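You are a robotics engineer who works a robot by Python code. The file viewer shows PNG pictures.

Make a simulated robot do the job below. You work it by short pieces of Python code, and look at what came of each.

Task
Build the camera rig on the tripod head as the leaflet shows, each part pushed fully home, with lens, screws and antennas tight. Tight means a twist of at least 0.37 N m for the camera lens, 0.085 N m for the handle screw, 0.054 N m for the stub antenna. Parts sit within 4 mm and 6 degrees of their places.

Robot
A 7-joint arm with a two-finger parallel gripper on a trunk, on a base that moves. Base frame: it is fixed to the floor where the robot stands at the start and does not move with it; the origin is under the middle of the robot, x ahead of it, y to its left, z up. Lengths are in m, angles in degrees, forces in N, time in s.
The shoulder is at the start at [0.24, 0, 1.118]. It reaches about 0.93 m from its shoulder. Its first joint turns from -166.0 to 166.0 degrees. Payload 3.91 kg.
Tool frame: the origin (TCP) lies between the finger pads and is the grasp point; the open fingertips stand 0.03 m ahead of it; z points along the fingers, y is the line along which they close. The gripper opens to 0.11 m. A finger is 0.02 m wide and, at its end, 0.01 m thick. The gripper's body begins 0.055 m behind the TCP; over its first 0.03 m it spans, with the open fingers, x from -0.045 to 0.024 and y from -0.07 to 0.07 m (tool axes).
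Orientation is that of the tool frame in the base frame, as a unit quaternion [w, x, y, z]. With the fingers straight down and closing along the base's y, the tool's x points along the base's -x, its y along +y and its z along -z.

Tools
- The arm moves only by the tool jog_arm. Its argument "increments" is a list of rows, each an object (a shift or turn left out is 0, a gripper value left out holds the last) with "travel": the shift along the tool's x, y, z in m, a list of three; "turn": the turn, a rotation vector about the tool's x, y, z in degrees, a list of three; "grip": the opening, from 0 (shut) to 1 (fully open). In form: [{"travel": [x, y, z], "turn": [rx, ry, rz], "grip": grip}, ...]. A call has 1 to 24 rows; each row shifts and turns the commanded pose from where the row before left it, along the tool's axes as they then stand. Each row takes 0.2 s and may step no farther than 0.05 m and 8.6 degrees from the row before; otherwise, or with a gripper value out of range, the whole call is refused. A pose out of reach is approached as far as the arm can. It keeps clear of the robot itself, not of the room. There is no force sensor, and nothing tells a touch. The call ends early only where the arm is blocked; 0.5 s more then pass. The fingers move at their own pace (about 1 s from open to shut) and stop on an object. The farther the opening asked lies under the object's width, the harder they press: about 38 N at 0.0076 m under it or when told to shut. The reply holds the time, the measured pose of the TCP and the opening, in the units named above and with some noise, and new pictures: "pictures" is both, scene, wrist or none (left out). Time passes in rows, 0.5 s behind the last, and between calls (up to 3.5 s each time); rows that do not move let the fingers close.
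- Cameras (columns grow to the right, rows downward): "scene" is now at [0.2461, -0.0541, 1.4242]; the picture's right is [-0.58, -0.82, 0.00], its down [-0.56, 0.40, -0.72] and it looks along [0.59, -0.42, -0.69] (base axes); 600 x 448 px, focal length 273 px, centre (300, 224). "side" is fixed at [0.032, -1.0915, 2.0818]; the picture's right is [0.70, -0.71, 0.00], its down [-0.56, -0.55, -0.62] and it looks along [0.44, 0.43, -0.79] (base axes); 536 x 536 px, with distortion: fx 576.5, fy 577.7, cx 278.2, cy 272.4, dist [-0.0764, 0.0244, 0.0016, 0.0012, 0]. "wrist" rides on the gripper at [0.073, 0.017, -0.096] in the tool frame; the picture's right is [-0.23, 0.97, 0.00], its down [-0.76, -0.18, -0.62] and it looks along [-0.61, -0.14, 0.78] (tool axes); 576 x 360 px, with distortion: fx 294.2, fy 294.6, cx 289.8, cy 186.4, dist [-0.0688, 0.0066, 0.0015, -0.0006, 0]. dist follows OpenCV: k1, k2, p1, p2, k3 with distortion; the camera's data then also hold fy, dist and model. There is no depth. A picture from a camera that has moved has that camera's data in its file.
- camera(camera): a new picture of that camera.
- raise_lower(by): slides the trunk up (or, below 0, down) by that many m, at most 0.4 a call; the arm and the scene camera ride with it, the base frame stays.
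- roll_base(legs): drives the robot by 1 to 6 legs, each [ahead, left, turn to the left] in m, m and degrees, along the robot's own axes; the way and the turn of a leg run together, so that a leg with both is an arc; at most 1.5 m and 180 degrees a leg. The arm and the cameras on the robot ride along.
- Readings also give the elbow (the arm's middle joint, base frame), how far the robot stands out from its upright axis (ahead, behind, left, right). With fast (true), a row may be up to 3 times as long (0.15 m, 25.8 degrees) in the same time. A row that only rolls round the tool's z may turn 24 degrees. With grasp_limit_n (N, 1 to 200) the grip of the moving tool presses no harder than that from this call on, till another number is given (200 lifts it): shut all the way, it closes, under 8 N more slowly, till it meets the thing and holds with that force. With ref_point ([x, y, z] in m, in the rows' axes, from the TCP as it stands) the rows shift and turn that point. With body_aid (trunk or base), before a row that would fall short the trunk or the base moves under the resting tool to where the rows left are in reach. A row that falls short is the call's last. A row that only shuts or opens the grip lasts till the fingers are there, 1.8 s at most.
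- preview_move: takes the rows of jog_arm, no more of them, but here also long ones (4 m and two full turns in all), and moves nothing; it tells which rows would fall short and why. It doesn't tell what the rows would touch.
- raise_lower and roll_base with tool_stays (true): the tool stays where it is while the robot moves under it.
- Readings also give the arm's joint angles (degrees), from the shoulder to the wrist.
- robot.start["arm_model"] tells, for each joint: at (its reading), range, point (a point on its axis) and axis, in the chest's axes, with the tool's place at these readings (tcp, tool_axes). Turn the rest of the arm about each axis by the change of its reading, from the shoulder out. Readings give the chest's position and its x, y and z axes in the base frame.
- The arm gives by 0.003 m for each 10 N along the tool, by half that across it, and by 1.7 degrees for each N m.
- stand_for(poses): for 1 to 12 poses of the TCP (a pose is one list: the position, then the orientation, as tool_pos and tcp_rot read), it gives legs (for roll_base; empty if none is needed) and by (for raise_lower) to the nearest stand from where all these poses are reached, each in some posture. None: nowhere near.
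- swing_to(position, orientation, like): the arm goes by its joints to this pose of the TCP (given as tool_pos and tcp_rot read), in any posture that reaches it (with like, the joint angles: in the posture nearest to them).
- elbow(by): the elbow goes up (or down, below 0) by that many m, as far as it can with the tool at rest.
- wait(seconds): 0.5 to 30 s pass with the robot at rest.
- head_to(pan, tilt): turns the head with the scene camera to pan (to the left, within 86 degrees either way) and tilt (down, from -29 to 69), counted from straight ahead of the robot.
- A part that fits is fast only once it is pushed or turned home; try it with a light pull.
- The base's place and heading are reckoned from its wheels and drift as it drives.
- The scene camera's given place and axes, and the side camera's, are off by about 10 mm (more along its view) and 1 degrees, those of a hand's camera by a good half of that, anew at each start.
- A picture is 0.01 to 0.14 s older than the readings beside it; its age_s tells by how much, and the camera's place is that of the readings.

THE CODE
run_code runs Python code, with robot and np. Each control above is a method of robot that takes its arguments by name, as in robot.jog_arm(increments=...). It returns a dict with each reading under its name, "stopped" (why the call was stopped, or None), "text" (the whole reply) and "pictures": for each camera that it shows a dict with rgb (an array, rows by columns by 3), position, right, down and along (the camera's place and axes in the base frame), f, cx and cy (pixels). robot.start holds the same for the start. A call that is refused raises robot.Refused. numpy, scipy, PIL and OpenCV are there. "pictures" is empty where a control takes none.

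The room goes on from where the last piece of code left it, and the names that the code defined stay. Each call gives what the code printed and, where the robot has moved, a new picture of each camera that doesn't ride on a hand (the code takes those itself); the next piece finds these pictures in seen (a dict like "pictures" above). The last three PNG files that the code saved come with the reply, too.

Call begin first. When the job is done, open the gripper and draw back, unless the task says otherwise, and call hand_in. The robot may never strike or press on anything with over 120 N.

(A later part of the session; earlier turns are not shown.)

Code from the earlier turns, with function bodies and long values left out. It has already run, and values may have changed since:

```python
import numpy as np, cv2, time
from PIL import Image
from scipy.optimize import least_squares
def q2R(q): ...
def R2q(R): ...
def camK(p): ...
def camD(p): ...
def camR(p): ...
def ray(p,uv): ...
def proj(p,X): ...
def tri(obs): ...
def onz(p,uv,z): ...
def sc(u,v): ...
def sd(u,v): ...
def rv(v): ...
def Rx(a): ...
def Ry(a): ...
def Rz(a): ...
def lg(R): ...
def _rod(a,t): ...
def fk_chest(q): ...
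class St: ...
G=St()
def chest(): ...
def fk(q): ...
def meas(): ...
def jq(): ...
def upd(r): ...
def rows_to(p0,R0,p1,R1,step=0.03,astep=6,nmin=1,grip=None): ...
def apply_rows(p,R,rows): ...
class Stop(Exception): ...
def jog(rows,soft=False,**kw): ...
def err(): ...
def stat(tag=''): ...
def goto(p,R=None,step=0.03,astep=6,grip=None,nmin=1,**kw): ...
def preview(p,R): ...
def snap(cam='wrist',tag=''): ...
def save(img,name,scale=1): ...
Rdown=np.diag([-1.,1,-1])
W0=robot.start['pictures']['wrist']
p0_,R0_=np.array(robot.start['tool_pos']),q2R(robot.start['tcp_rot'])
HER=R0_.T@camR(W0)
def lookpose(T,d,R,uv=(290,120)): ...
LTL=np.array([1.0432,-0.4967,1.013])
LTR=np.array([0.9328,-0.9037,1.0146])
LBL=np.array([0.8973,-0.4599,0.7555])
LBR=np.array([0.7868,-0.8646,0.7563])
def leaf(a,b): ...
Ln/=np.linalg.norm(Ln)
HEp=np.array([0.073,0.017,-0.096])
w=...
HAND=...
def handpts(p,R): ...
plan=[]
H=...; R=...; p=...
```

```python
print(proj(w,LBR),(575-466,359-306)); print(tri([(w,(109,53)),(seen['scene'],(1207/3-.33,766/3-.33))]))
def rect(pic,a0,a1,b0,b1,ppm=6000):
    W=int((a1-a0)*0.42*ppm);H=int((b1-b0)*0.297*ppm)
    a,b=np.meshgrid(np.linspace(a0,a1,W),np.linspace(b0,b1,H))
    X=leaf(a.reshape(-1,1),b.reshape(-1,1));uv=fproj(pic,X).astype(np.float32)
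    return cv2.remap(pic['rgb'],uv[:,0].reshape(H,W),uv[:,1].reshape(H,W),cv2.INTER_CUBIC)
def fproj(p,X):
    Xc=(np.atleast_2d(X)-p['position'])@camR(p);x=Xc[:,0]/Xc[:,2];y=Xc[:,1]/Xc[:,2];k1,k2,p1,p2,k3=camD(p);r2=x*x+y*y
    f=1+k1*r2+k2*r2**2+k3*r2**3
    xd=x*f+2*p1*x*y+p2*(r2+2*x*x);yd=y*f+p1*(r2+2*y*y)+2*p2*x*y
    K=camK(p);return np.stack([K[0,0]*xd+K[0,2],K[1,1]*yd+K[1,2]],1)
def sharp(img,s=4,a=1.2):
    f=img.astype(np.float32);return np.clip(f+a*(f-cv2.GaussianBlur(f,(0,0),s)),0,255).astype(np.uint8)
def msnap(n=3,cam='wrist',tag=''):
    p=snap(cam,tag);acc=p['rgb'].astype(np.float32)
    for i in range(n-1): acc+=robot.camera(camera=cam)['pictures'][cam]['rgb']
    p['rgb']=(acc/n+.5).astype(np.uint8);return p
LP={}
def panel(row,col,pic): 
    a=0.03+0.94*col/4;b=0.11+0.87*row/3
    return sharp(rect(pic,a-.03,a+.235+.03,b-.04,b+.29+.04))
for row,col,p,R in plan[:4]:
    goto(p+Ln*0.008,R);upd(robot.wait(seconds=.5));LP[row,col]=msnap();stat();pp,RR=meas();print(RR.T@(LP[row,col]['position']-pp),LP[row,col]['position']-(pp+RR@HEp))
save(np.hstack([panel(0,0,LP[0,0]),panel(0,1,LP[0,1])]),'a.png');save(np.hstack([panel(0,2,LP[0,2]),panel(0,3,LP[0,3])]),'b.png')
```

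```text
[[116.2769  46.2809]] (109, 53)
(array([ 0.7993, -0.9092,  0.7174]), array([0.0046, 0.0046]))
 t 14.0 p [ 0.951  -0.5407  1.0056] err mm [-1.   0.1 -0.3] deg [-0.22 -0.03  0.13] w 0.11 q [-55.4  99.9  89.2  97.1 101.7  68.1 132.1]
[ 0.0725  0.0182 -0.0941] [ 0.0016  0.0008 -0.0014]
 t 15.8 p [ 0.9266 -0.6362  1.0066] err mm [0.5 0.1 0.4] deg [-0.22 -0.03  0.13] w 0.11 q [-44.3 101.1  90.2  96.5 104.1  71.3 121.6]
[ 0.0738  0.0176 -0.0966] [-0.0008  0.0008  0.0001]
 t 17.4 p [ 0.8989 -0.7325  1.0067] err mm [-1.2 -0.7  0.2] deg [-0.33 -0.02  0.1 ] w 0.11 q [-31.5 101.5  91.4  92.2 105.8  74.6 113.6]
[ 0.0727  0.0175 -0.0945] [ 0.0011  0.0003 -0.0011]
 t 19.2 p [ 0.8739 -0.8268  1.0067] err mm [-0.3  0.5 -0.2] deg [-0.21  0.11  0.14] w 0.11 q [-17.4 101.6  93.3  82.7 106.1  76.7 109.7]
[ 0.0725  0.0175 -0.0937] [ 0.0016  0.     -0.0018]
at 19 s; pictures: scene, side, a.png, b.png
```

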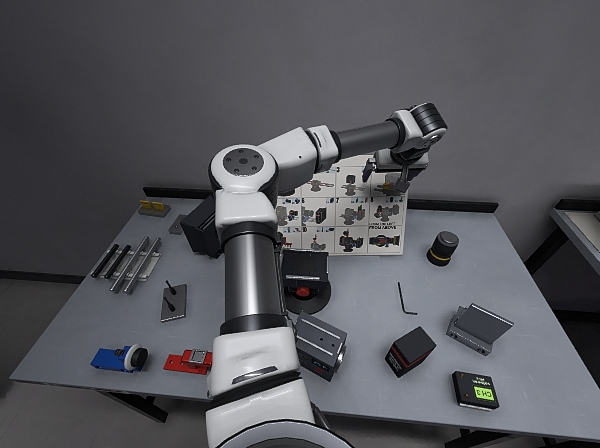

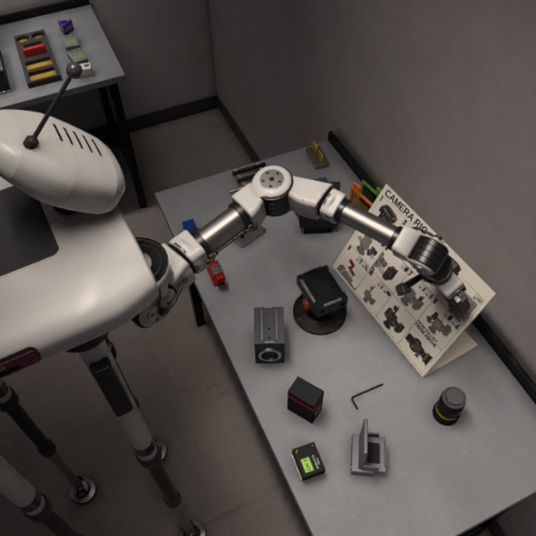

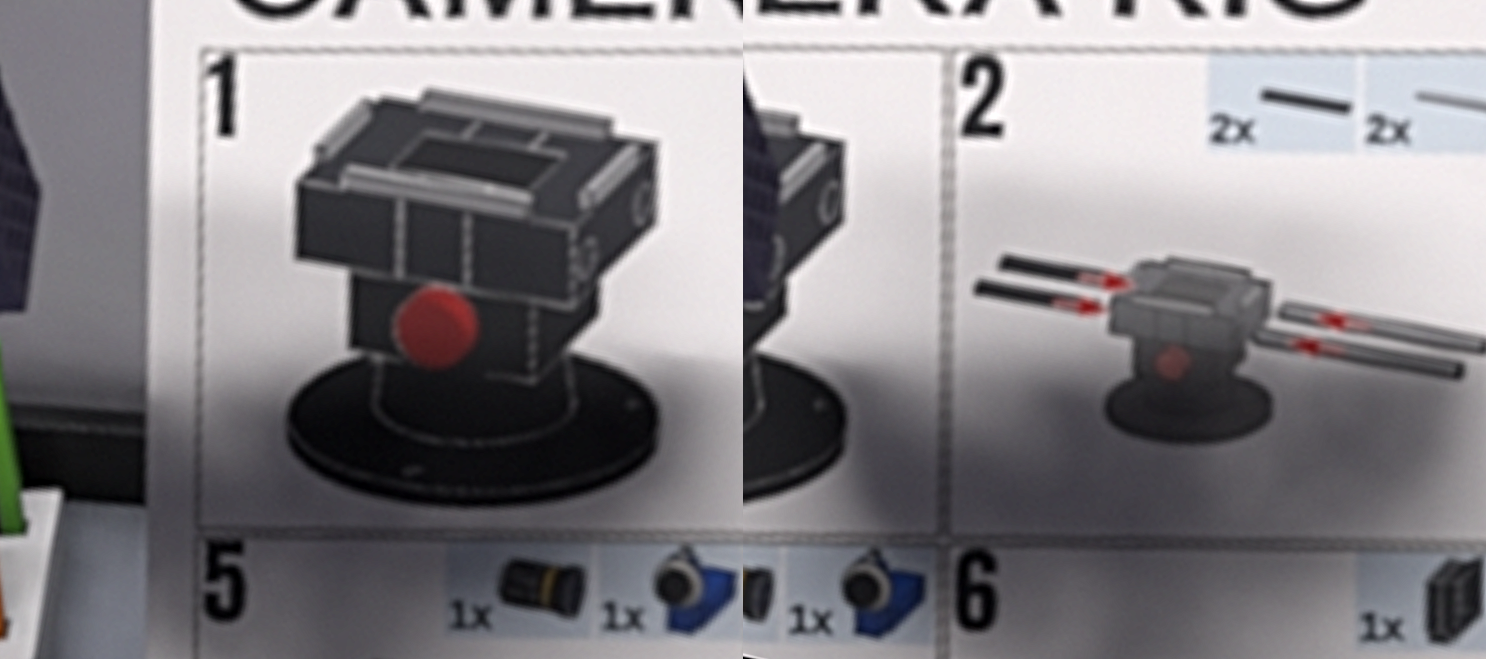

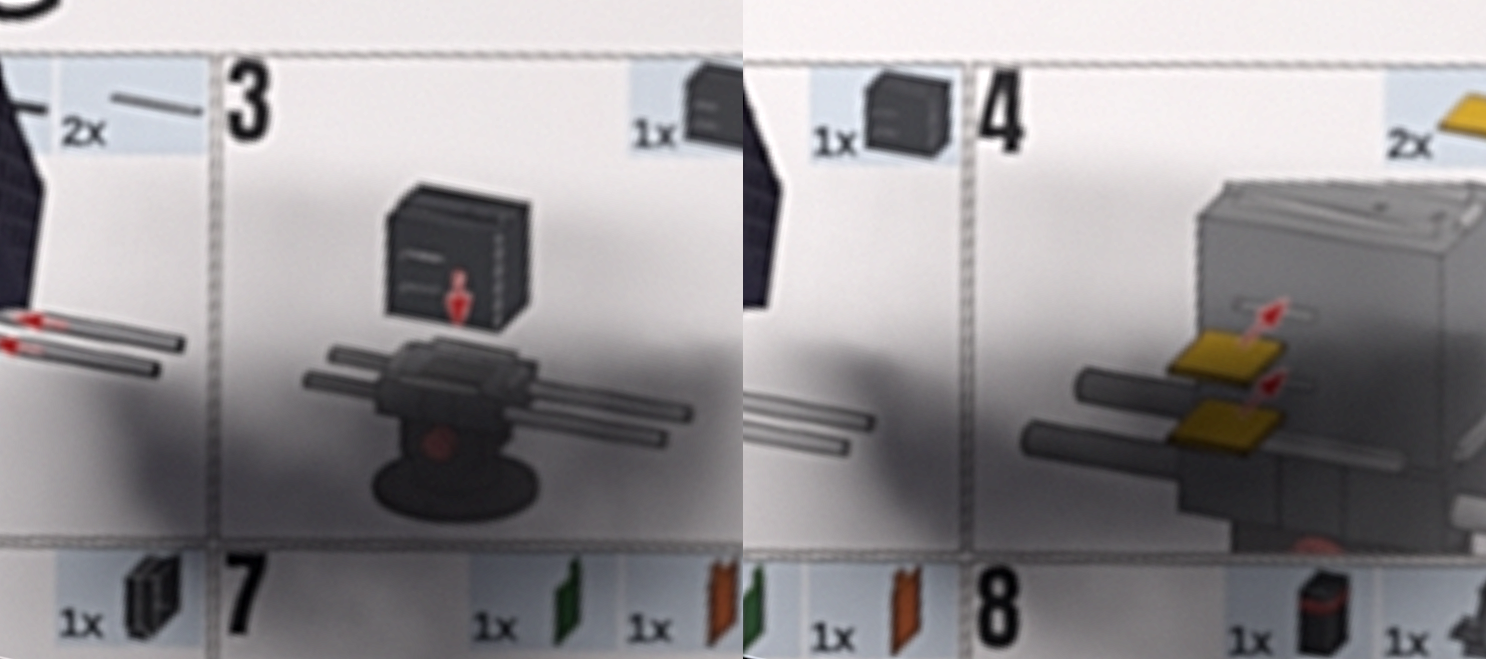

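```python
sh=(LTR-LTL)*0.04
def panel(row,col,pic): 
    a=0.03+0.94*col/4+0.035;b=0.11+0.87*row/3
    f=rect(pic,a-.03,a+.235+.03,b-.04,b+.29+.04,7000)
    f=((f/255.)**0.7*255).astype(np.uint8)
    return sharp(f,5,1.3)
for row,col,p,R in plan[4:8]:
    goto(p+Ln*0.008+sh,R);upd(robot.wait(seconds=.5));LP[row,col]=msnap();stat()
save(np.hstack([panel(1,0,LP[1,0]),panel(1,1,LP[1,1])]),'a.png');save(np.hstack([panel(1,2,LP[1,2]),panel(1,3,LP[1,3])]),'b.png')
```

```text
t 20.7 p [ 0.8275 -0.8319  0.9334] err mm [0.1 0.5 1.4] deg [-0.21  0.11  0.14] w 0.11 q [-17.5  97.1  97.9  91.8 113.   75.3  98.8]
 t 22.4 p [ 0.8549 -0.7364  0.9321] err mm [1.5 0.6 0.3] deg [-0.35 -0.13  0.1 ] w 0.11 q [-32.   96.9  97.7 101.3 114.2  72.2 102.9]
 t 24.1 p [ 0.8801 -0.6408  0.9317] err mm [0.7 0.9 0.2] deg [-0.36 -0.02  0.21] w 0.11 q [-45.5  98.   98.  106.6 113.   67.4 109.9]
 t 25.8 p [ 0.9069 -0.5472  0.9296] err mm [ 1.6 -0.9 -1.6] deg [-0.36 -0.02  0.21] w 0.11 q [-57.5  97.6  98.1 107.4 110.9  62.3 120.8]
at 26 s; pictures: scene, side, a.png, b.png
```

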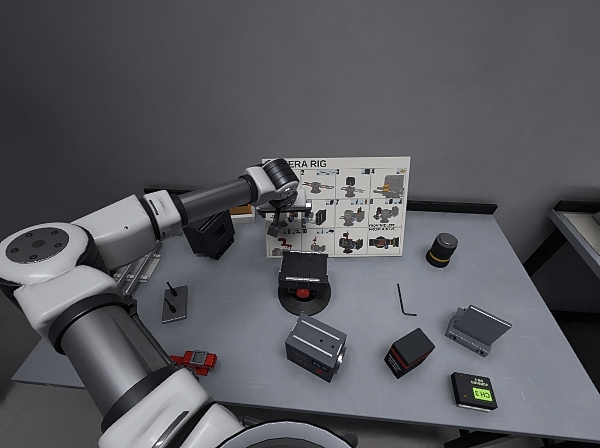

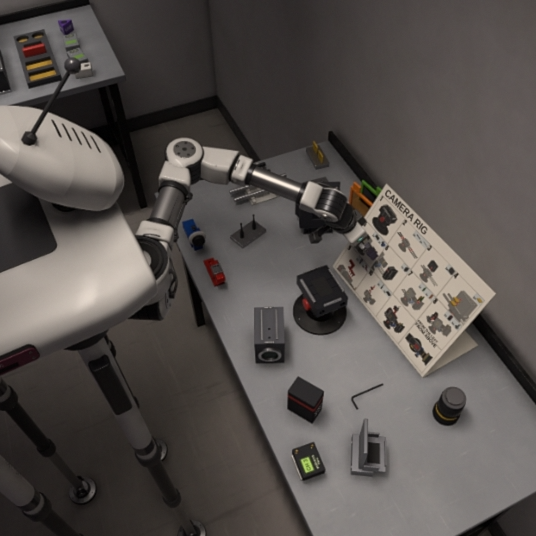

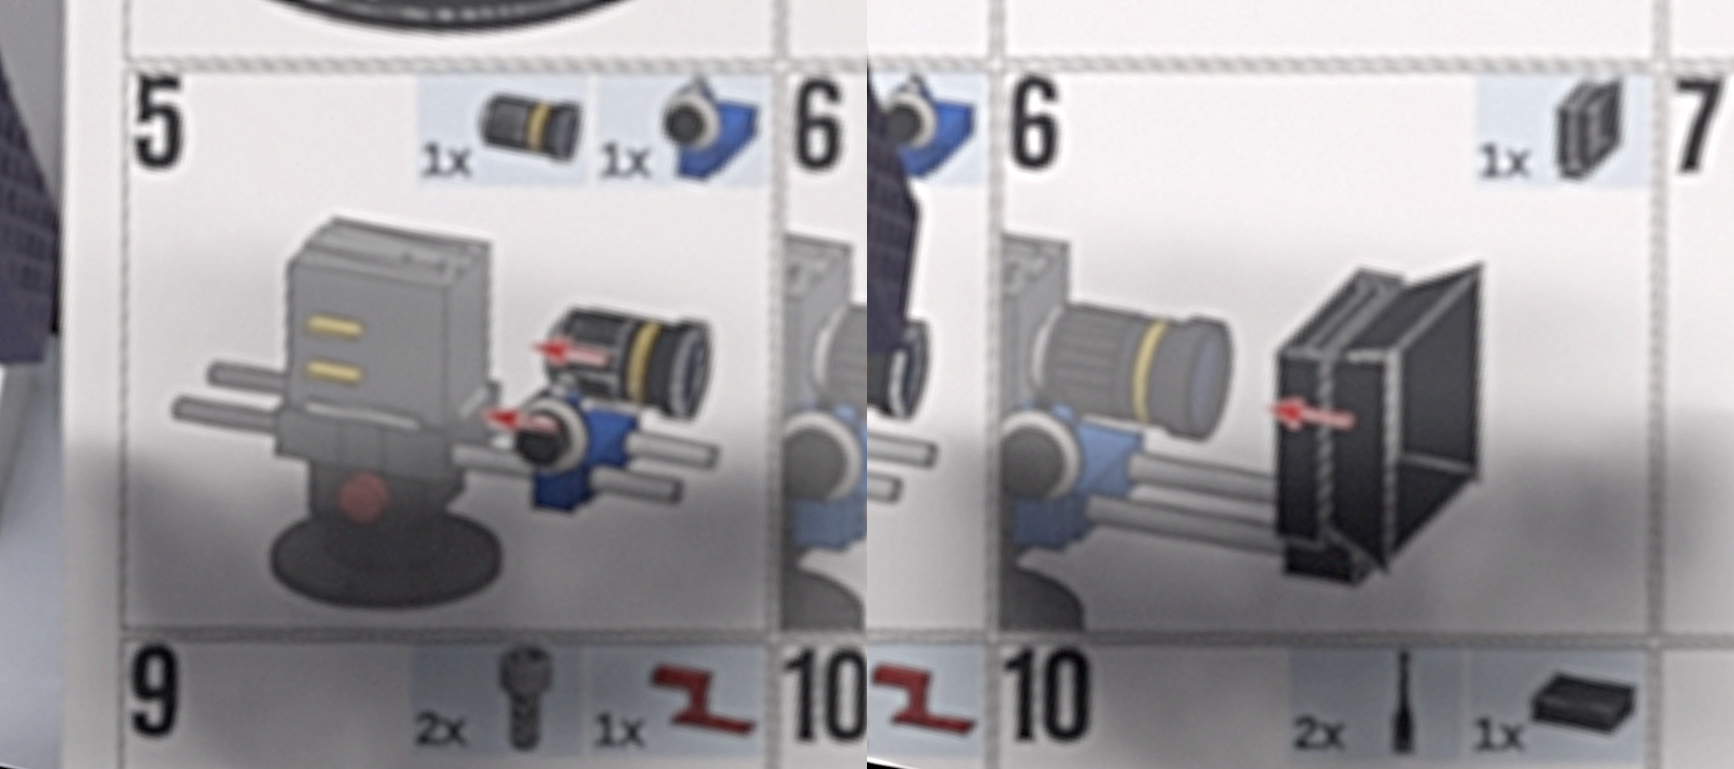

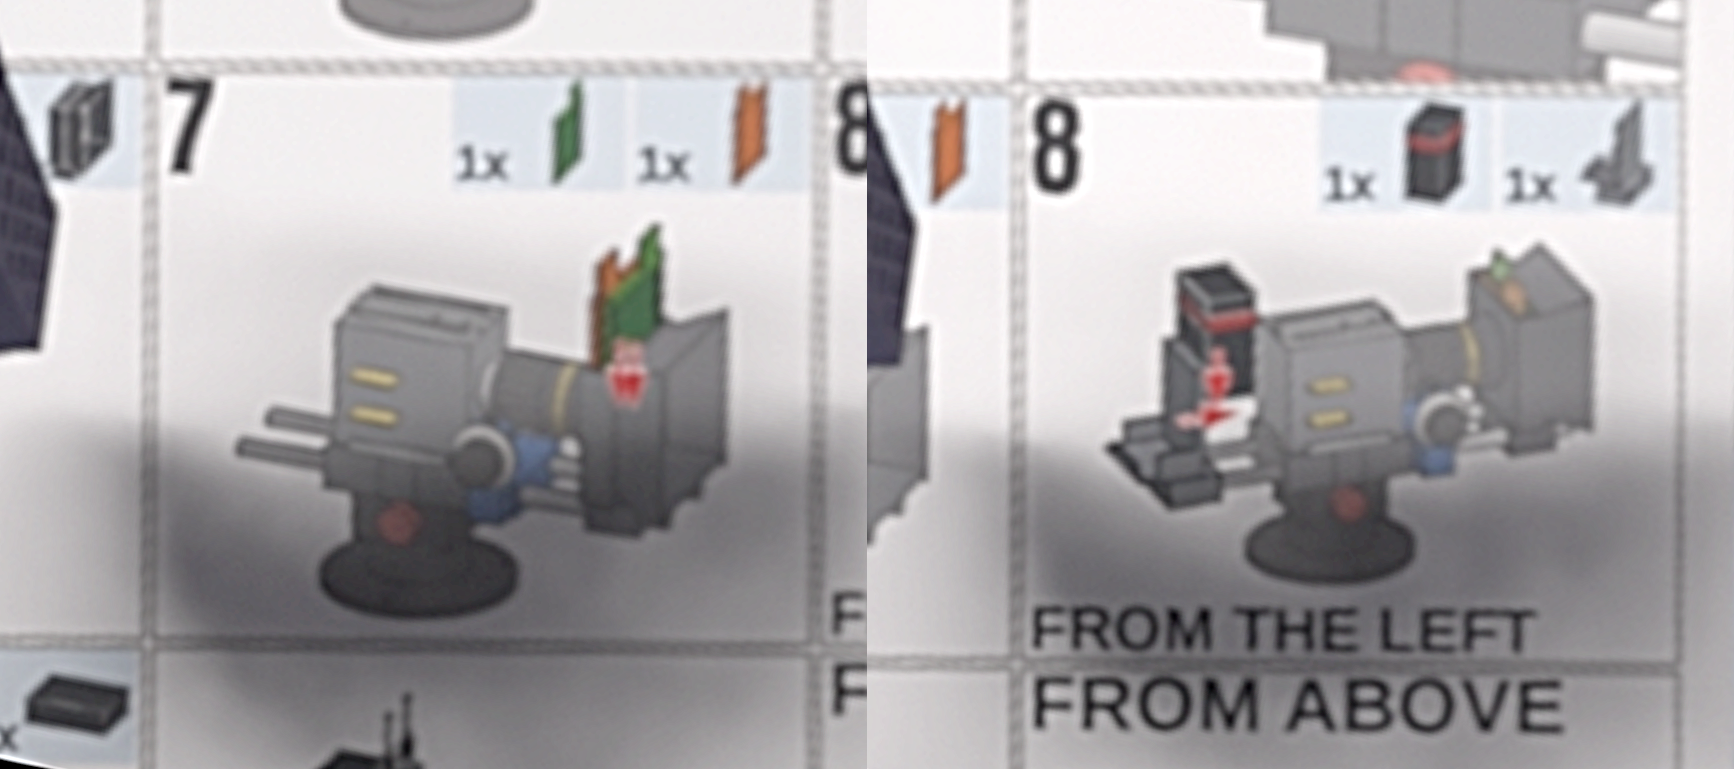

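```python
for row,col,p,R in plan[8:]:
    q_=p+sh+np.array([0.012,-0.003,0.008 if col<2 else -0.02])+(np.array([0.008,-0.002,0]) if col>=2 else 0)
    goto(q_,R);upd(robot.wait(seconds=.5));LP[row,col]=msnap(5);stat()
save(np.hstack([panel(2,0,LP[2,0]),panel(2,1,LP[2,1])]),'a.png');save(np.hstack([panel(2,2,LP[2,2]),panel(2,3,LP[2,3])]),'b.png')
```

```text
t 27.1 p [ 0.8601 -0.5309  0.8997] err mm [ 1.7 -0.8 -0.8] deg [ 0.17  0.22 -0.09] w 0.11 q [-59.4  97.5  99.4 110.6 103.   67.  123.3]
 t 28.8 p [ 0.833  -0.6241  0.8993] err mm [ 0.5  1.2 -1.4] deg [ 0.17  0.22 -0.09] w 0.11 q [-47.1  97.7  99.7 110.3 104.9  70.2 111.3]
 t 30.6 p [ 0.8135 -0.7209  0.8719] err mm [-1.   1.6 -1.1] deg [ 0.17  0.22 -0.09] w 0.11 q [-32.3  92.7 101.7 102.5 109.6  72.5 103.5]
 t 32.4 p [ 0.7872 -0.8169  0.8722] err mm [-1.3  0.7 -1. ] deg [ 0.17  0.22 -0.09] w 0.11 q [-17.9  92.7 100.6  93.2 107.8  75.3  99.3]
at 32 s; pictures: scene, side, a.png, b.png
```

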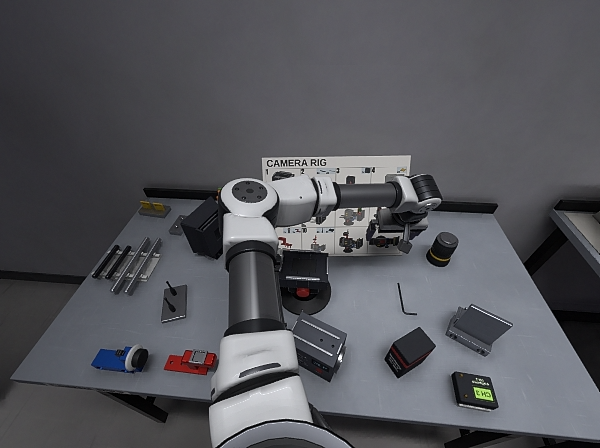

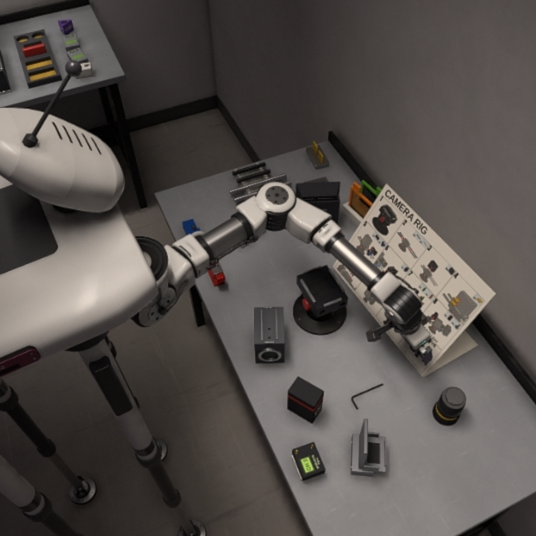

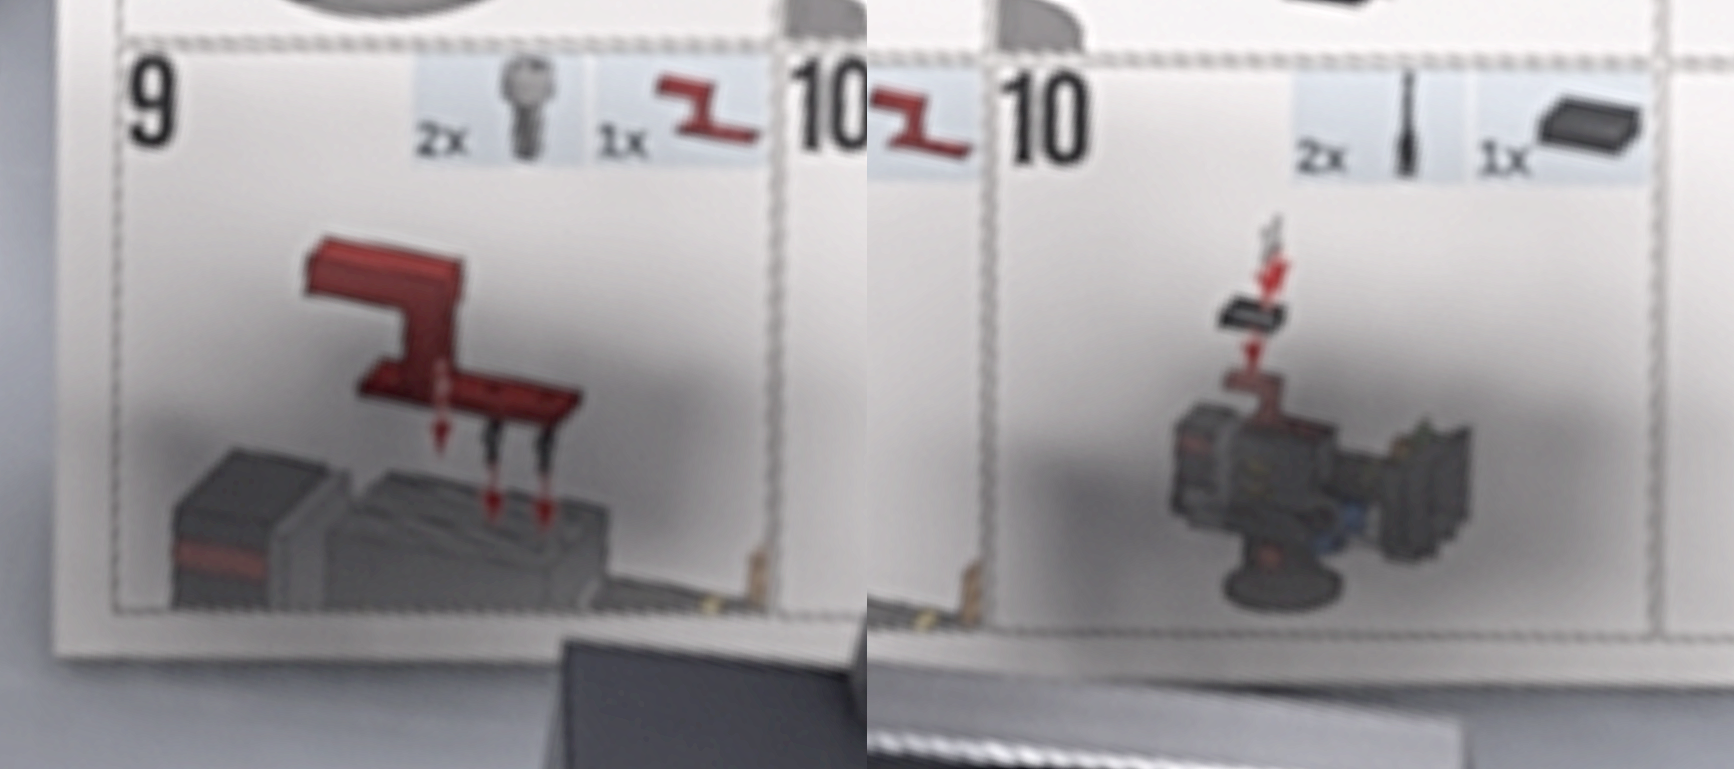

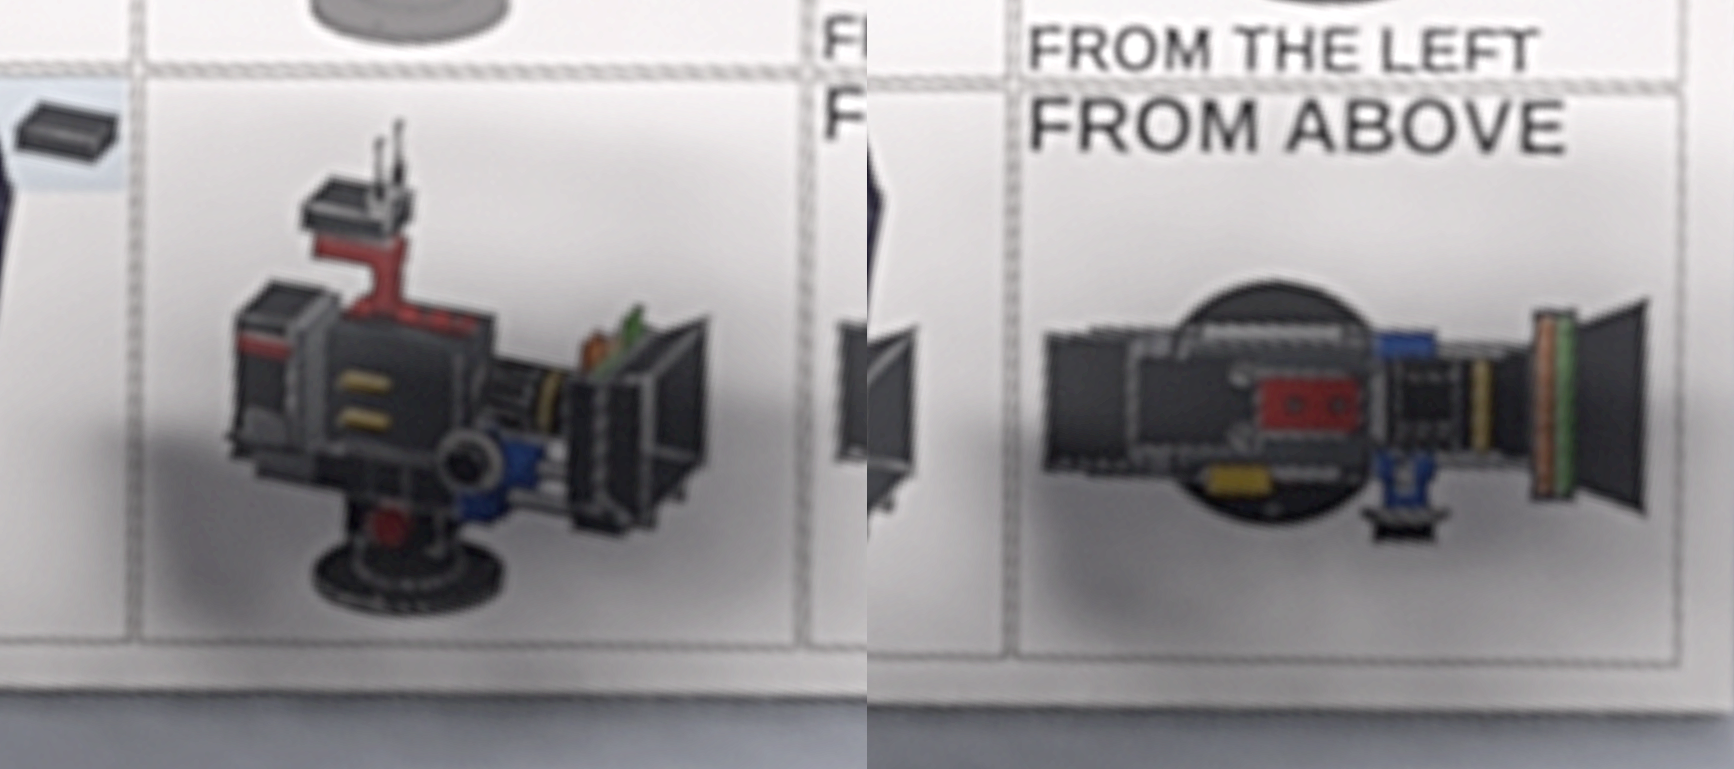

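```python
for p in G.pics[3:]:
    cp,cR=p['cmd'];mp,mR=p['tool']
    print((cR.T@(p['position']-cp)*1000).round(1),(mR.T@(p['position']-mp)*1000).round(1),lg(cR.T@camR(p)@HER.T).round(2),lg(mR.T@camR(p)@HER.T).round(2))
for l in G.log: print(l['t'],l['tool_pos'],l['chest position'],l['robot x, y, heading'],l['trunk travel left (down, up)'])
```

```text
[ 73.   15.8 -95.9] [ 73.3  16.7 -93.4] [-0.    0.3   0.24] [ 0.02 -0.01  0.12]
[ 73.8  17.9 -94.2] [ 72.5  18.2 -94.1] [ 0.41  0.09 -0.17] [0.29 0.18 0.05]
[ 73.4  17.7 -96.5] [ 73.8  17.6 -96.6] [ 0.29  0.02 -0.07] [0.17 0.11 0.14]
[ 73.8  16.6 -95. ] [ 72.7  17.5 -94.5] [ 0.31  0.04 -0.23] [0.08 0.15 0.02]
[ 73.   17.8 -93.8] [ 72.5  17.5 -93.7] [ 0.31  0.07 -0.27] [ 0.18  0.02 -0.04]
[ 73.9  19.  -93.8] [ 74.5  18.6 -92.5] [ 0.29  0.06 -0.28] [ 0.17  0.02 -0.04]
[ 72.4  18.3 -95.1] [ 73.2  17.2 -95.8] [ 0.36  0.05 -0.12] [0.15 0.27 0.12]
[ 72.8  18.4 -95.4] [ 73.   17.5 -95.7] [ 0.31 -0.01 -0.28] [0.11 0.1  0.07]
[ 73.2  18.1 -92.9] [ 73.6  18.6 -95.4] [ 0.38 -0.   -0.29] [0.18 0.11 0.06]
[ 70.6  17.9 -94.6] [ 72.6  18.3 -95.7] [0.29 0.2  0.1 ] [ 0.37 -0.06 -0.02]
[ 74.9  18.5 -94.6] [ 75.1  17.2 -95.7] [0.15 0.21 0.11] [ 0.23 -0.05 -0.01]
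[ 72.8  18.1 -95.4] [ 71.6  16.9 -95.6] [0.15 0.34 0.14] [0.22 0.08 0.02]
[ 73.5  18.3 -94. ] [ 72.2  17.9 -94.1] [0.22 0.27 0.25] [0.29 0.01 0.13]
9.3 [0.7538, -0.6204, 1.0612] [0.2403, -0.3868, 1.1165] [0.1055, -0.3476, -17.0] [-0.633, 0.049]
9.8 [0.7538, -0.6204, 1.0612] [0.2404, -0.3869, 1.1165] [0.1055, -0.3476, -17.0] [-0.633, 0.049]
10.3 [0.7538, -0.6204, 1.0612] [0.2404, -0.3869, 1.1165] [0.1055, -0.3476, -17.0] [-0.633, 0.049]
10.8 [0.7538, -0.6204, 1.0612] [0.2404, -0.3869, 1.1165] [0.1055, -0.3476, -17.0] [-0.633, 0.049]
11.3 [0.7538, -0.6204, 1.0612] [0.2404, -0.3869, 1.1165] [0.1055, -0.3476, -17.0] [-0.633, 0.049]
13.5 [0.9509, -0.5406, 1.0057] [0.2403, -0.3869, 1.1165] [0.1055, -0.3476, -17.0] [-0.633, 0.049]
14.0 [0.951, -0.5407, 1.0056] [0.2404, -0.3869, 1.1165] [0.1055, -0.3476, -17.0] [-0.633, 0.049]
15.3 [0.9266, -0.6364, 1.0065] [0.2399, -0.3876, 1.1171] [0.1055, -0.3476, -17.0] [-0.633, 0.049]
15.8 [0.9266, -0.6362, 1.0066] [0.2399, -0.3876, 1.1172] [0.1055, -0.3476, -17.0] [-0.633, 0.049]
16.9 [0.8992, -0.7326, 1.0065] [0.2399, -0.3878, 1.1176] [0.1055, -0.3477, -17.0] [-0.633, 0.049]
17.4 [0.8989, -0.7325, 1.0067] [0.2399, -0.3876, 1.1176] [0.1055, -0.3476, -17.0] [-0.633, 0.049]
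18.7 [0.8739, -0.8268, 1.0067] [0.2399, -0.3875, 1.1176] [0.1055, -0.3476, -17.0] [-0.633, 0.049]
19.2 [0.8739, -0.8268, 1.0067] [0.2399, -0.3876, 1.1176] [0.1055, -0.3476, -17.0] [-0.633, 0.049]
20.2 [0.8273, -0.8319, 0.9331] [0.2399, -0.3876, 1.117] [0.1055, -0.3477, -17.0] [-0.633, 0.049]
20.7 [0.8275, -0.8319, 0.9334] [0.2399, -0.3876, 1.1169] [0.1055, -0.3476, -17.0] [-0.633, 0.049]
21.9 [0.8553, -0.7366, 0.932] [0.2404, -0.3868, 1.1222] [0.1055, -0.3476, -17.0] [-0.633, 0.049]
22.4 [0.8549, -0.7364, 0.9321] [0.2404, -0.3866, 1.1222] [0.1055, -0.3476, -17.0] [-0.638, 0.045]
23.6 [0.8797, -0.6409, 0.9319] [0.2403, -0.3867, 1.1222] [0.1055, -0.3476, -17.0] [-0.638, 0.045]
24.1 [0.8801, -0.6408, 0.9317] [0.2404, -0.3866, 1.1222] [0.1055, -0.3476, -17.0] [-0.638, 0.045]
25.3 [0.9067, -0.547, 0.9297] [0.2408, -0.3867, 1.1246] [0.1055, -0.3476, -17.0] [-0.638, 0.045]
25.8 [0.9069, -0.5472, 0.9296] [0.2408, -0.3866, 1.1246] [0.1055, -0.3476, -17.0] [-0.638, 0.045]
26.6 [0.86, -0.5307, 0.8998] [0.24, -0.3869, 1.1206] [0.107, -0.3492, -16.8] [-0.638, 0.045]
27.1 [0.8601, -0.5309, 0.8997] [0.24, -0.3869, 1.1207] [0.1069, -0.3492, -16.8] [-0.638, 0.045]
28.3 [0.8331, -0.6242, 0.8992] [0.24, -0.3868, 1.1207] [0.1069, -0.3492, -16.8] [-0.638, 0.045]
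28.8 [0.833, -0.6241, 0.8993] [0.24, -0.3869, 1.1207] [0.1069, -0.3492, -16.8] [-0.638, 0.045]
30.1 [0.8134, -0.7209, 0.8718] [0.2411, -0.3859, 1.1299] [0.1069, -0.3492, -16.8] [-0.638, 0.045]
30.6 [0.8135, -0.7209, 0.8719] [0.2411, -0.386, 1.1299] [0.1069, -0.3492, -16.8] [-0.645, 0.037]
31.9 [0.787, -0.8171, 0.8723] [0.241, -0.3871, 1.1199] [0.1069, -0.3492, -16.8] [-0.637, 0.045]
32.4 [0.7872, -0.8169, 0.8722] [0.241, -0.3872, 1.1199] [0.1069, -0.3492, -16.8] [-0.637, 0.045]
at 32 s; pictures: none, as the robot has not moved
```

```python
goto(G.cp+np.array([-0.03,0.01,0.1]))
CAL=[]
for (a,b,d,yaw,pit,roll) in [(.75,.55,.26,-15,-20,40),(.6,.5,.24,-35,-35,0),(.5,.5,.25,10,-35,10),(.45,.55,.28,-15,-5,-13),(.5,.5,.25,-15,-35,-50),(.55,.45,.24,-15,-40,-90),(.5,.5,.28,-15,-25,-130),(.5,.45,.26,-15,-40,-165),(.55,.5,.33,-15,-20,-90),(.55,.5,.22,-15,-45,-20),(.55,.5,.36,-15,-45,20)]:
    R=Rz(yaw)@Ry(pit)@Rdown@Rz(roll)
    while True:
        p=lookpose(leaf(a,b),d,R,(295,115));H=handpts(p,R)
        if ((H-LTL)@Ln).min()>0.04 and H[:,2].min()>0.92:break
        d+=0.01
    t=preview(p,R);print(round(d,2),p,t)
    if 'every row' not in t: continue
    goto(p,R);upd(robot.wait(seconds=.5));CAL.append(msnap(2));stat()
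def sheet(ps,name,cols=3,sc=1.0,rot=False):
    ims=[np.rot90(p['rgb'],2) if rot else p['rgb'] for p in ps]
    ims=[np.ascontiguousarray(i).copy() for i in ims]
    for i,p in zip(ims,ps): cv2.putText(i,str(p.get('id','')),(5,20),0,0.6,(255,255,0),1)
    while len(ims)%cols: ims.append(ims[0]*0)
    save(np.vstack([np.hstack(ims[i:i+cols]) for i in range(0,len(ims),cols)]),name,sc)
sheet(CAL,'a.png')
```

```text
0.26 [ 0.8175 -0.7384  0.9948] every row is in reach
 t 36.0 p [ 0.8165 -0.739   0.9937] err mm [-1.  -0.6 -1.1] deg [-0.08 -0.28 -0.06] w 0.11 q [-31.  103.2  91.   99.8  96.3  80.3 147.6]
0.24 [ 0.8296 -0.6682  0.9691] every row is in reach
 t 38.1 p [ 0.8301 -0.6692  0.9699] err mm [ 0.5 -1.   0.8] deg [-0.09  0.25 -0.08] w 0.11 q [-50.2  94.6  89.6 116.4 113.2  66.  125.5]
0.25 [ 0.8157 -0.6913  0.9745] every row is in reach
 t 40.4 p [ 0.8157 -0.692   0.9748] err mm [ 0.  -0.7  0.3] deg [-0.28  0.13  0.04] w 0.11 q [-33.   99.2  92.5 110.2 115.9  93.1  85.6]
0.28 [ 0.8568 -0.6497  1.0252] every row is in reach
 t 42.5 p [ 0.8571 -0.6499  1.0263] err mm [ 0.3 -0.2  1.1] deg [-0.05  0.04  0.05] w 0.11 q [-37.1  96.8  80.4  88.7  87.4  96.9 113. ]
0.25 [ 0.8199 -0.679   0.9795] every row is in reach
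 t 45.0 p [ 0.8197 -0.6805  0.979 ] err mm [-0.2 -1.5 -0.5] deg [0.04 0.1  0.01] w 0.11 q [-42.9  91.   86.1 116.3 121.1  84.2  53.6]
0.24 [ 0.8335 -0.7089  0.9901] every row is in reach
 t 47.4 p [ 0.8337 -0.7099  0.9903] err mm [ 0.2 -1.   0.2] deg [-0.07  0.25 -0.16] w 0.11 q [-37.9  85.   80.8 113.3 129.5  89.5  16.7]
0.28 [ 0.8629 -0.7046  1.0382] every row is in reach
 t 50.0 p [ 0.8627 -0.7041  1.0381] err mm [-0.2  0.5 -0.1] deg [-0.19  0.07 -0.21] w 0.11 q [-31.6  83.8  68.8  97.5 116.7  99.9  -9.5]
0.26 [ 0.8572 -0.6778  1.0261] every row is in reach
 t 52.2 p [ 0.8572 -0.6792  1.0262] err mm [-0.  -1.4  0.1] deg [-0.11  0.17 -0.26] w 0.11 q [-38.4  74.8  69.1 112.3 134.8  97.6 -45.2]
0.33 [ 0.8185 -0.7437  1.0729] every row is in reach
 t 55.6 p [ 0.8183 -0.7442  1.0741] err mm [-0.2 -0.5  1.2] deg [0.08 0.03 0.08] w 0.11 q [-27.2  94.8  72.6  95.1 102.6  99.9  22.8]
0.28 [ 0.7701 -0.6754  0.9665] every row is in reach
 t 59.2 p [ 0.7678 -0.6748  0.9657] err mm [-2.3  0.6 -0.8] deg [-0.14 -0.15  0.05] w 0.11 q [-44.3  98.8  95.2 130.1 132.3  81.   65.1]
0.36 [ 0.7147 -0.6121  0.9992] every row is in reach
 t 61.6 p [ 0.7154 -0.6099  0.9973] err mm [ 0.7  2.2 -1.9] deg [-0.15  0.08 -0.1 ] w 0.11 q [-56.7 109.8  90.9 144.5 125.4  76.7  99.5]
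at 62 s; pictures: scene, side, a.png
```

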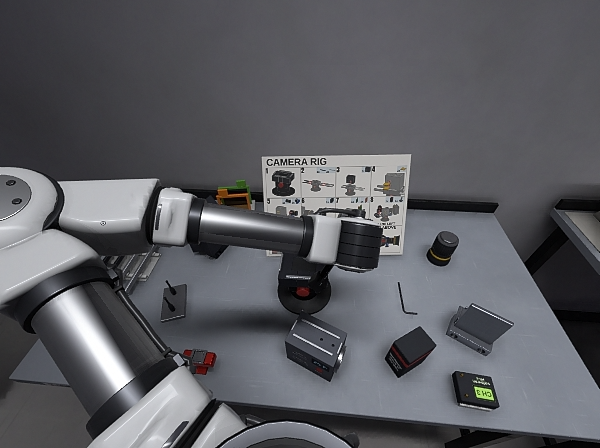

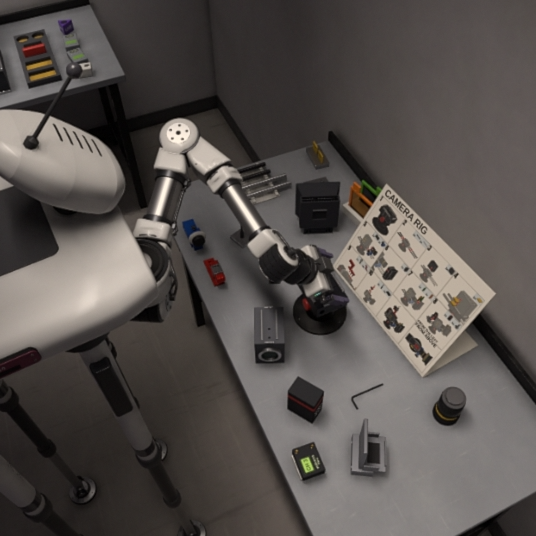

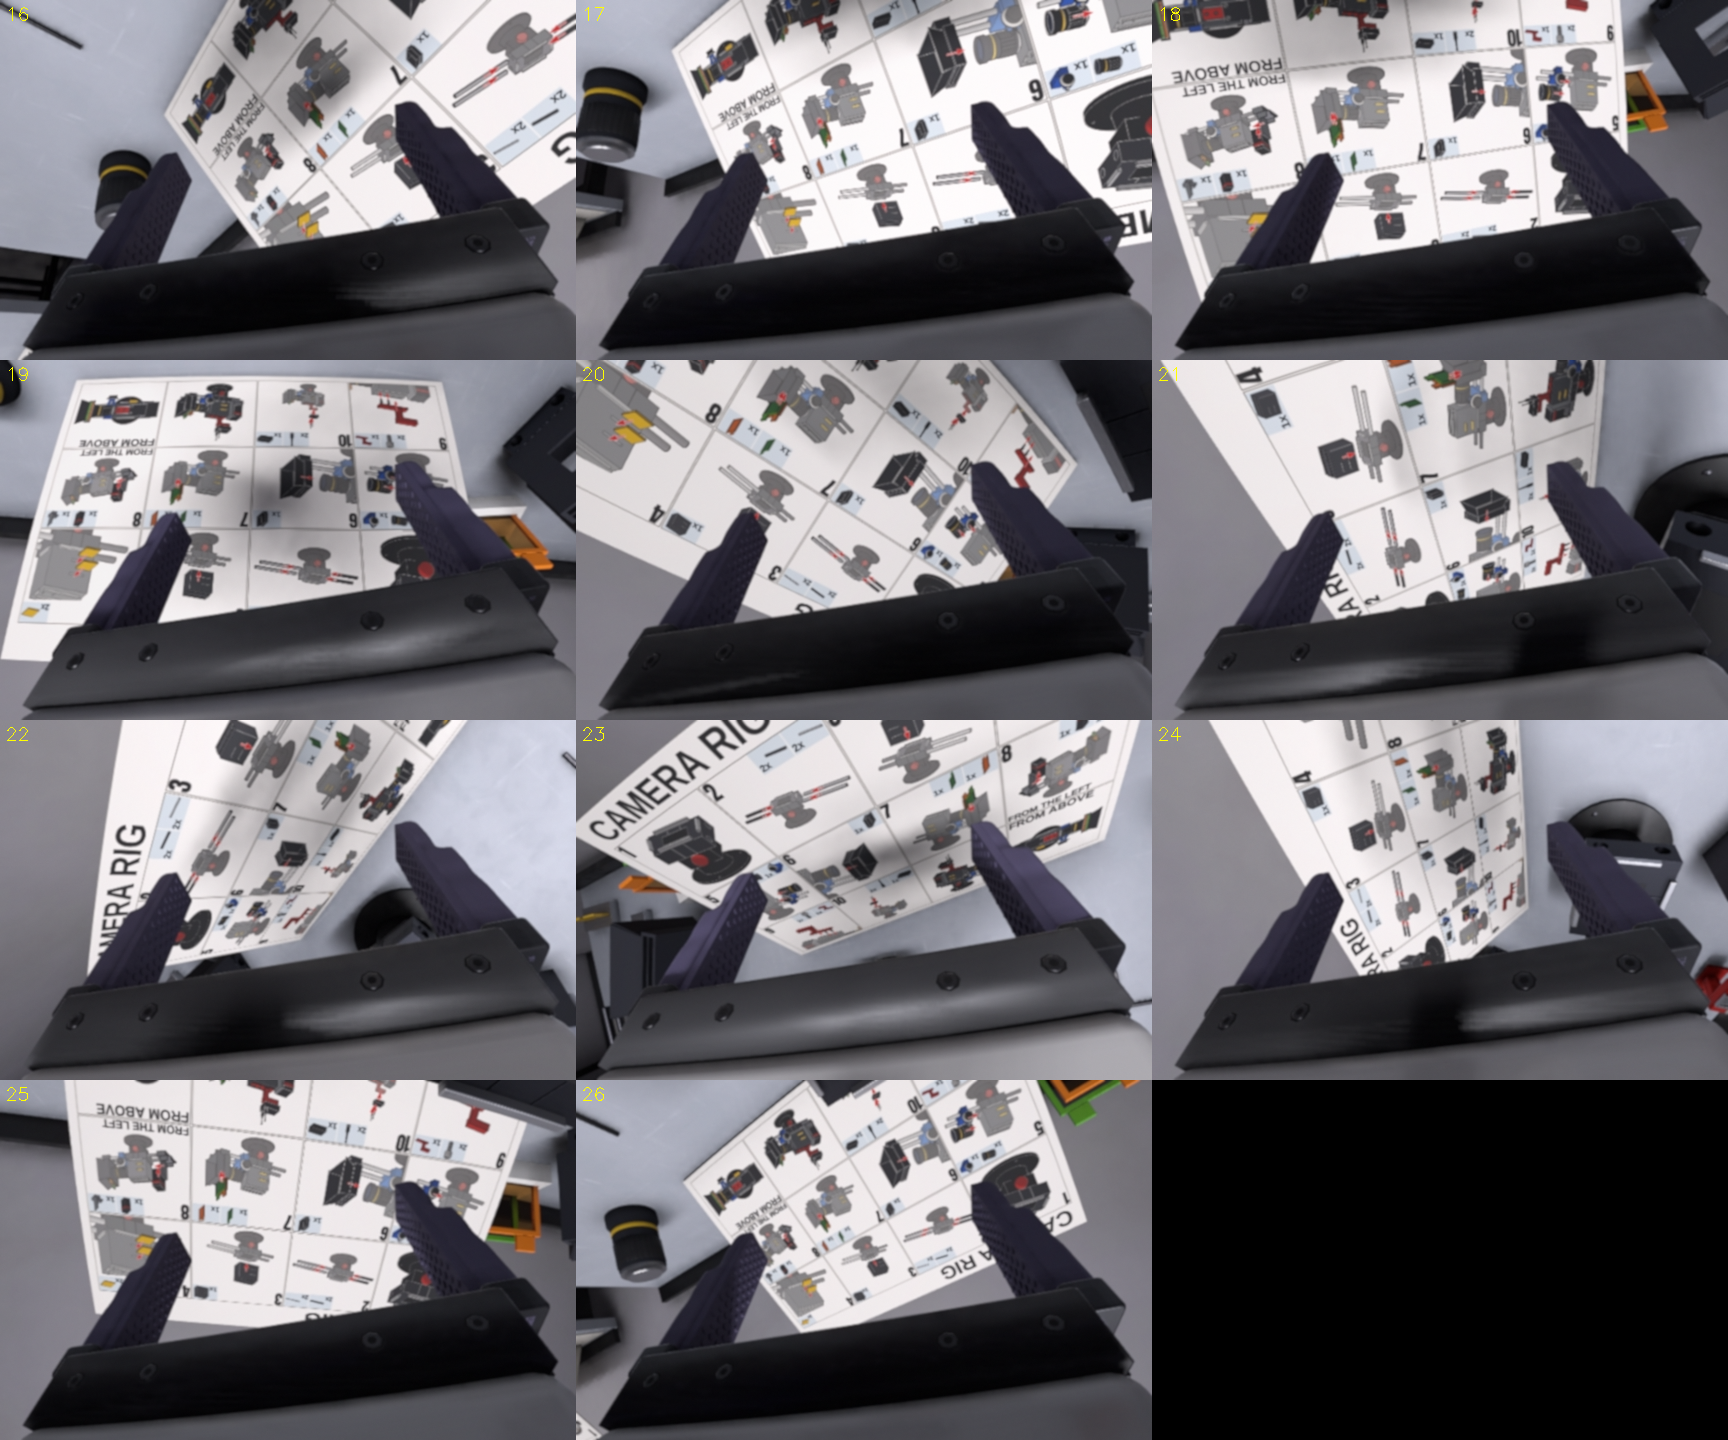

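```python
t0=time.time()
VS=G.pics[3:]
MASK=np.full((360,576),255,np.uint8)
cv2.fillPoly(MASK,[np.array([(0,275),(65,258),(140,175),(160,147),(182,147),(197,180),(168,250),(432,212),(390,140),(390,98),(415,95),(460,122),(520,190),(556,205),(576,260),(576,360),(0,360)])],0)
Lx=(LTR-LTL)/np.linalg.norm(LTR-LTL);Ly=np.cross(-Ln,Lx)
if Ly[2]>0:Ly=-Ly
PPM=2000
gx,gy=np.meshgrid(np.arange(-0.02,0.47,1/PPM),np.arange(-0.02,0.32,1/PPM));GH,GW=gx.shape
def rectify(cam,img,O,ex,ey):
    X=O+gx.reshape(-1,1)*ex+gy.reshape(-1,1)*ey
    Xc=(X-cam['position'])@camR(cam);ok=(Xc[:,2]>0.02)&(np.hypot(Xc[:,0],Xc[:,1])<1.4*Xc[:,2])
    uv=fproj(cam,X).astype(np.float32);uv[~ok]=-100
    g=cv2.cvtColor(img,cv2.COLOR_RGB2GRAY)
    a=cv2.remap(g,uv[:,0].reshape(GH,GW),uv[:,1].reshape(GH,GW),cv2.INTER_CUBIC);m=cv2.remap(MASK,uv[:,0].reshape(GH,GW),uv[:,1].reshape(GH,GW),cv2.INTER_NEAREST)
    return a,m
sift=cv2.SIFT_create(contrastThreshold=0.03)
F=[]
for v in VS:
    a,m=rectify(v,v['rgb'],LTL,Lx,Ly);m=cv2.erode(m,np.ones((15,15),np.uint8))
    k,d=sift.detectAndCompute(a,m);pt=np.array([x.pt for x in k])/PPM-0.02
    F.append((pt,d,fproj(v,LTL+pt[:,:1]*Lx+pt[:,1:]*Ly)))
bf=cv2.BFMatcher();M=[]
for i in range(len(VS)):
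    for j in range(i+1,len(VS)):
        mm=[m for m,n in bf.knnMatch(F[i][1],F[j][1],k=2) if m.distance<0.7*n.distance and np.linalg.norm(F[i][0][m.queryIdx]-F[j][0][m.trainIdx])<0.03]
        if len(mm)<10: continue
        A=np.array([F[i][0][m.queryIdx] for m in mm]);B=np.array([F[j][0][m.trainIdx] for m in mm])
        H,inl=cv2.findHomography(A*1000,B*1000,cv2.RANSAC,0.8)
        if H is None or inl.sum()<10: continue
        for m,o in zip(mm,inl.ravel()):
            if o and 0.015<F[i][0][m.queryIdx][0]<0.43 and 0<F[i][0][m.queryIdx][1]<0.29:M.append((i,j,*F[i][2][m.queryIdx],*F[j][2][m.trainIdx]))
M=np.array(M);print(len(M),np.bincount(M[:,:2].astype(int).ravel()),time.time()-t0)
def undist(p,uv):
    x=cv2.undistortPointsIter(np.array(uv,float).reshape(-1,1,2),camK(p),camD(p),None,None,(3,50,1e-9))[:,0]
    return np.c_[x,np.ones(len(x))]
I=M[:,0].astype(int);J=M[:,1].astype(int);XA=undist(VS[0],M[:,2:4]);XB=undist(VS[0],M[:,4:6])
def transfer(Ps,Rs,n,dd):
    da=np.einsum('nij,nj->ni',Rs[I],XA);s=(dd-Ps[I]@n)/(da@n);X=Ps[I]+da*s[:,None]
    xc=np.einsum('nij,ni->nj',Rs[J],X-Ps[J]);return ((xc[:,:2]/xc[:,2:]-XB[:,:2])*294).ravel()
def tools(kind):
    if kind=='cam':
        Rt=np.array([camR(v)@HER.T for v in VS]);return np.array([v['position'] for v in VS])-Rt@HEp,Rt
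    return np.array([v[kind][0] for v in VS]),np.array([v[kind][1] for v in VS])
for kind in('cam','tool','cmd'):
    Pt,Rt=tools(kind)
    def res(x):
        n=Ln+x[6]*Lx+x[7]*Ly;n/=np.linalg.norm(n)
        return transfer(Pt+Rt@(HEp+x[:3]/1000),Rt@(rv(x[3:6])@HER),n,n@leaf(.5,.5)+x[8]/1000)
    s=least_squares(res,np.zeros(9),loss='soft_l1');print(kind,s.x,np.sqrt(np.mean(s.fun**2)))
```

```text
18082 [2061  912 1232  924  484  897 1576 1842 1082 1079 1484  826  857 1596 2111 2624 2144 1846 1608 1233 1994 1380 2513 1859] 16.26149582862854
cam [ 1.5313  2.8344 -5.3447 -0.2433  0.0501  0.3545 -0.0137  0.0047 -5.6289] 1.1120926550769799
tool [ 1.1271  3.1046 -4.0126  0.0073  0.1981  0.3664 -0.0109  0.0059 -6.2652] 1.1908899348910025
cmd [-0.3093  3.9345 -4.7093  0.1678  0.5601  0.1473 -0.0117 -0.0009 -5.4129] 1.365257285509142
at 62 s; pictures: none, as the robot has not moved
```

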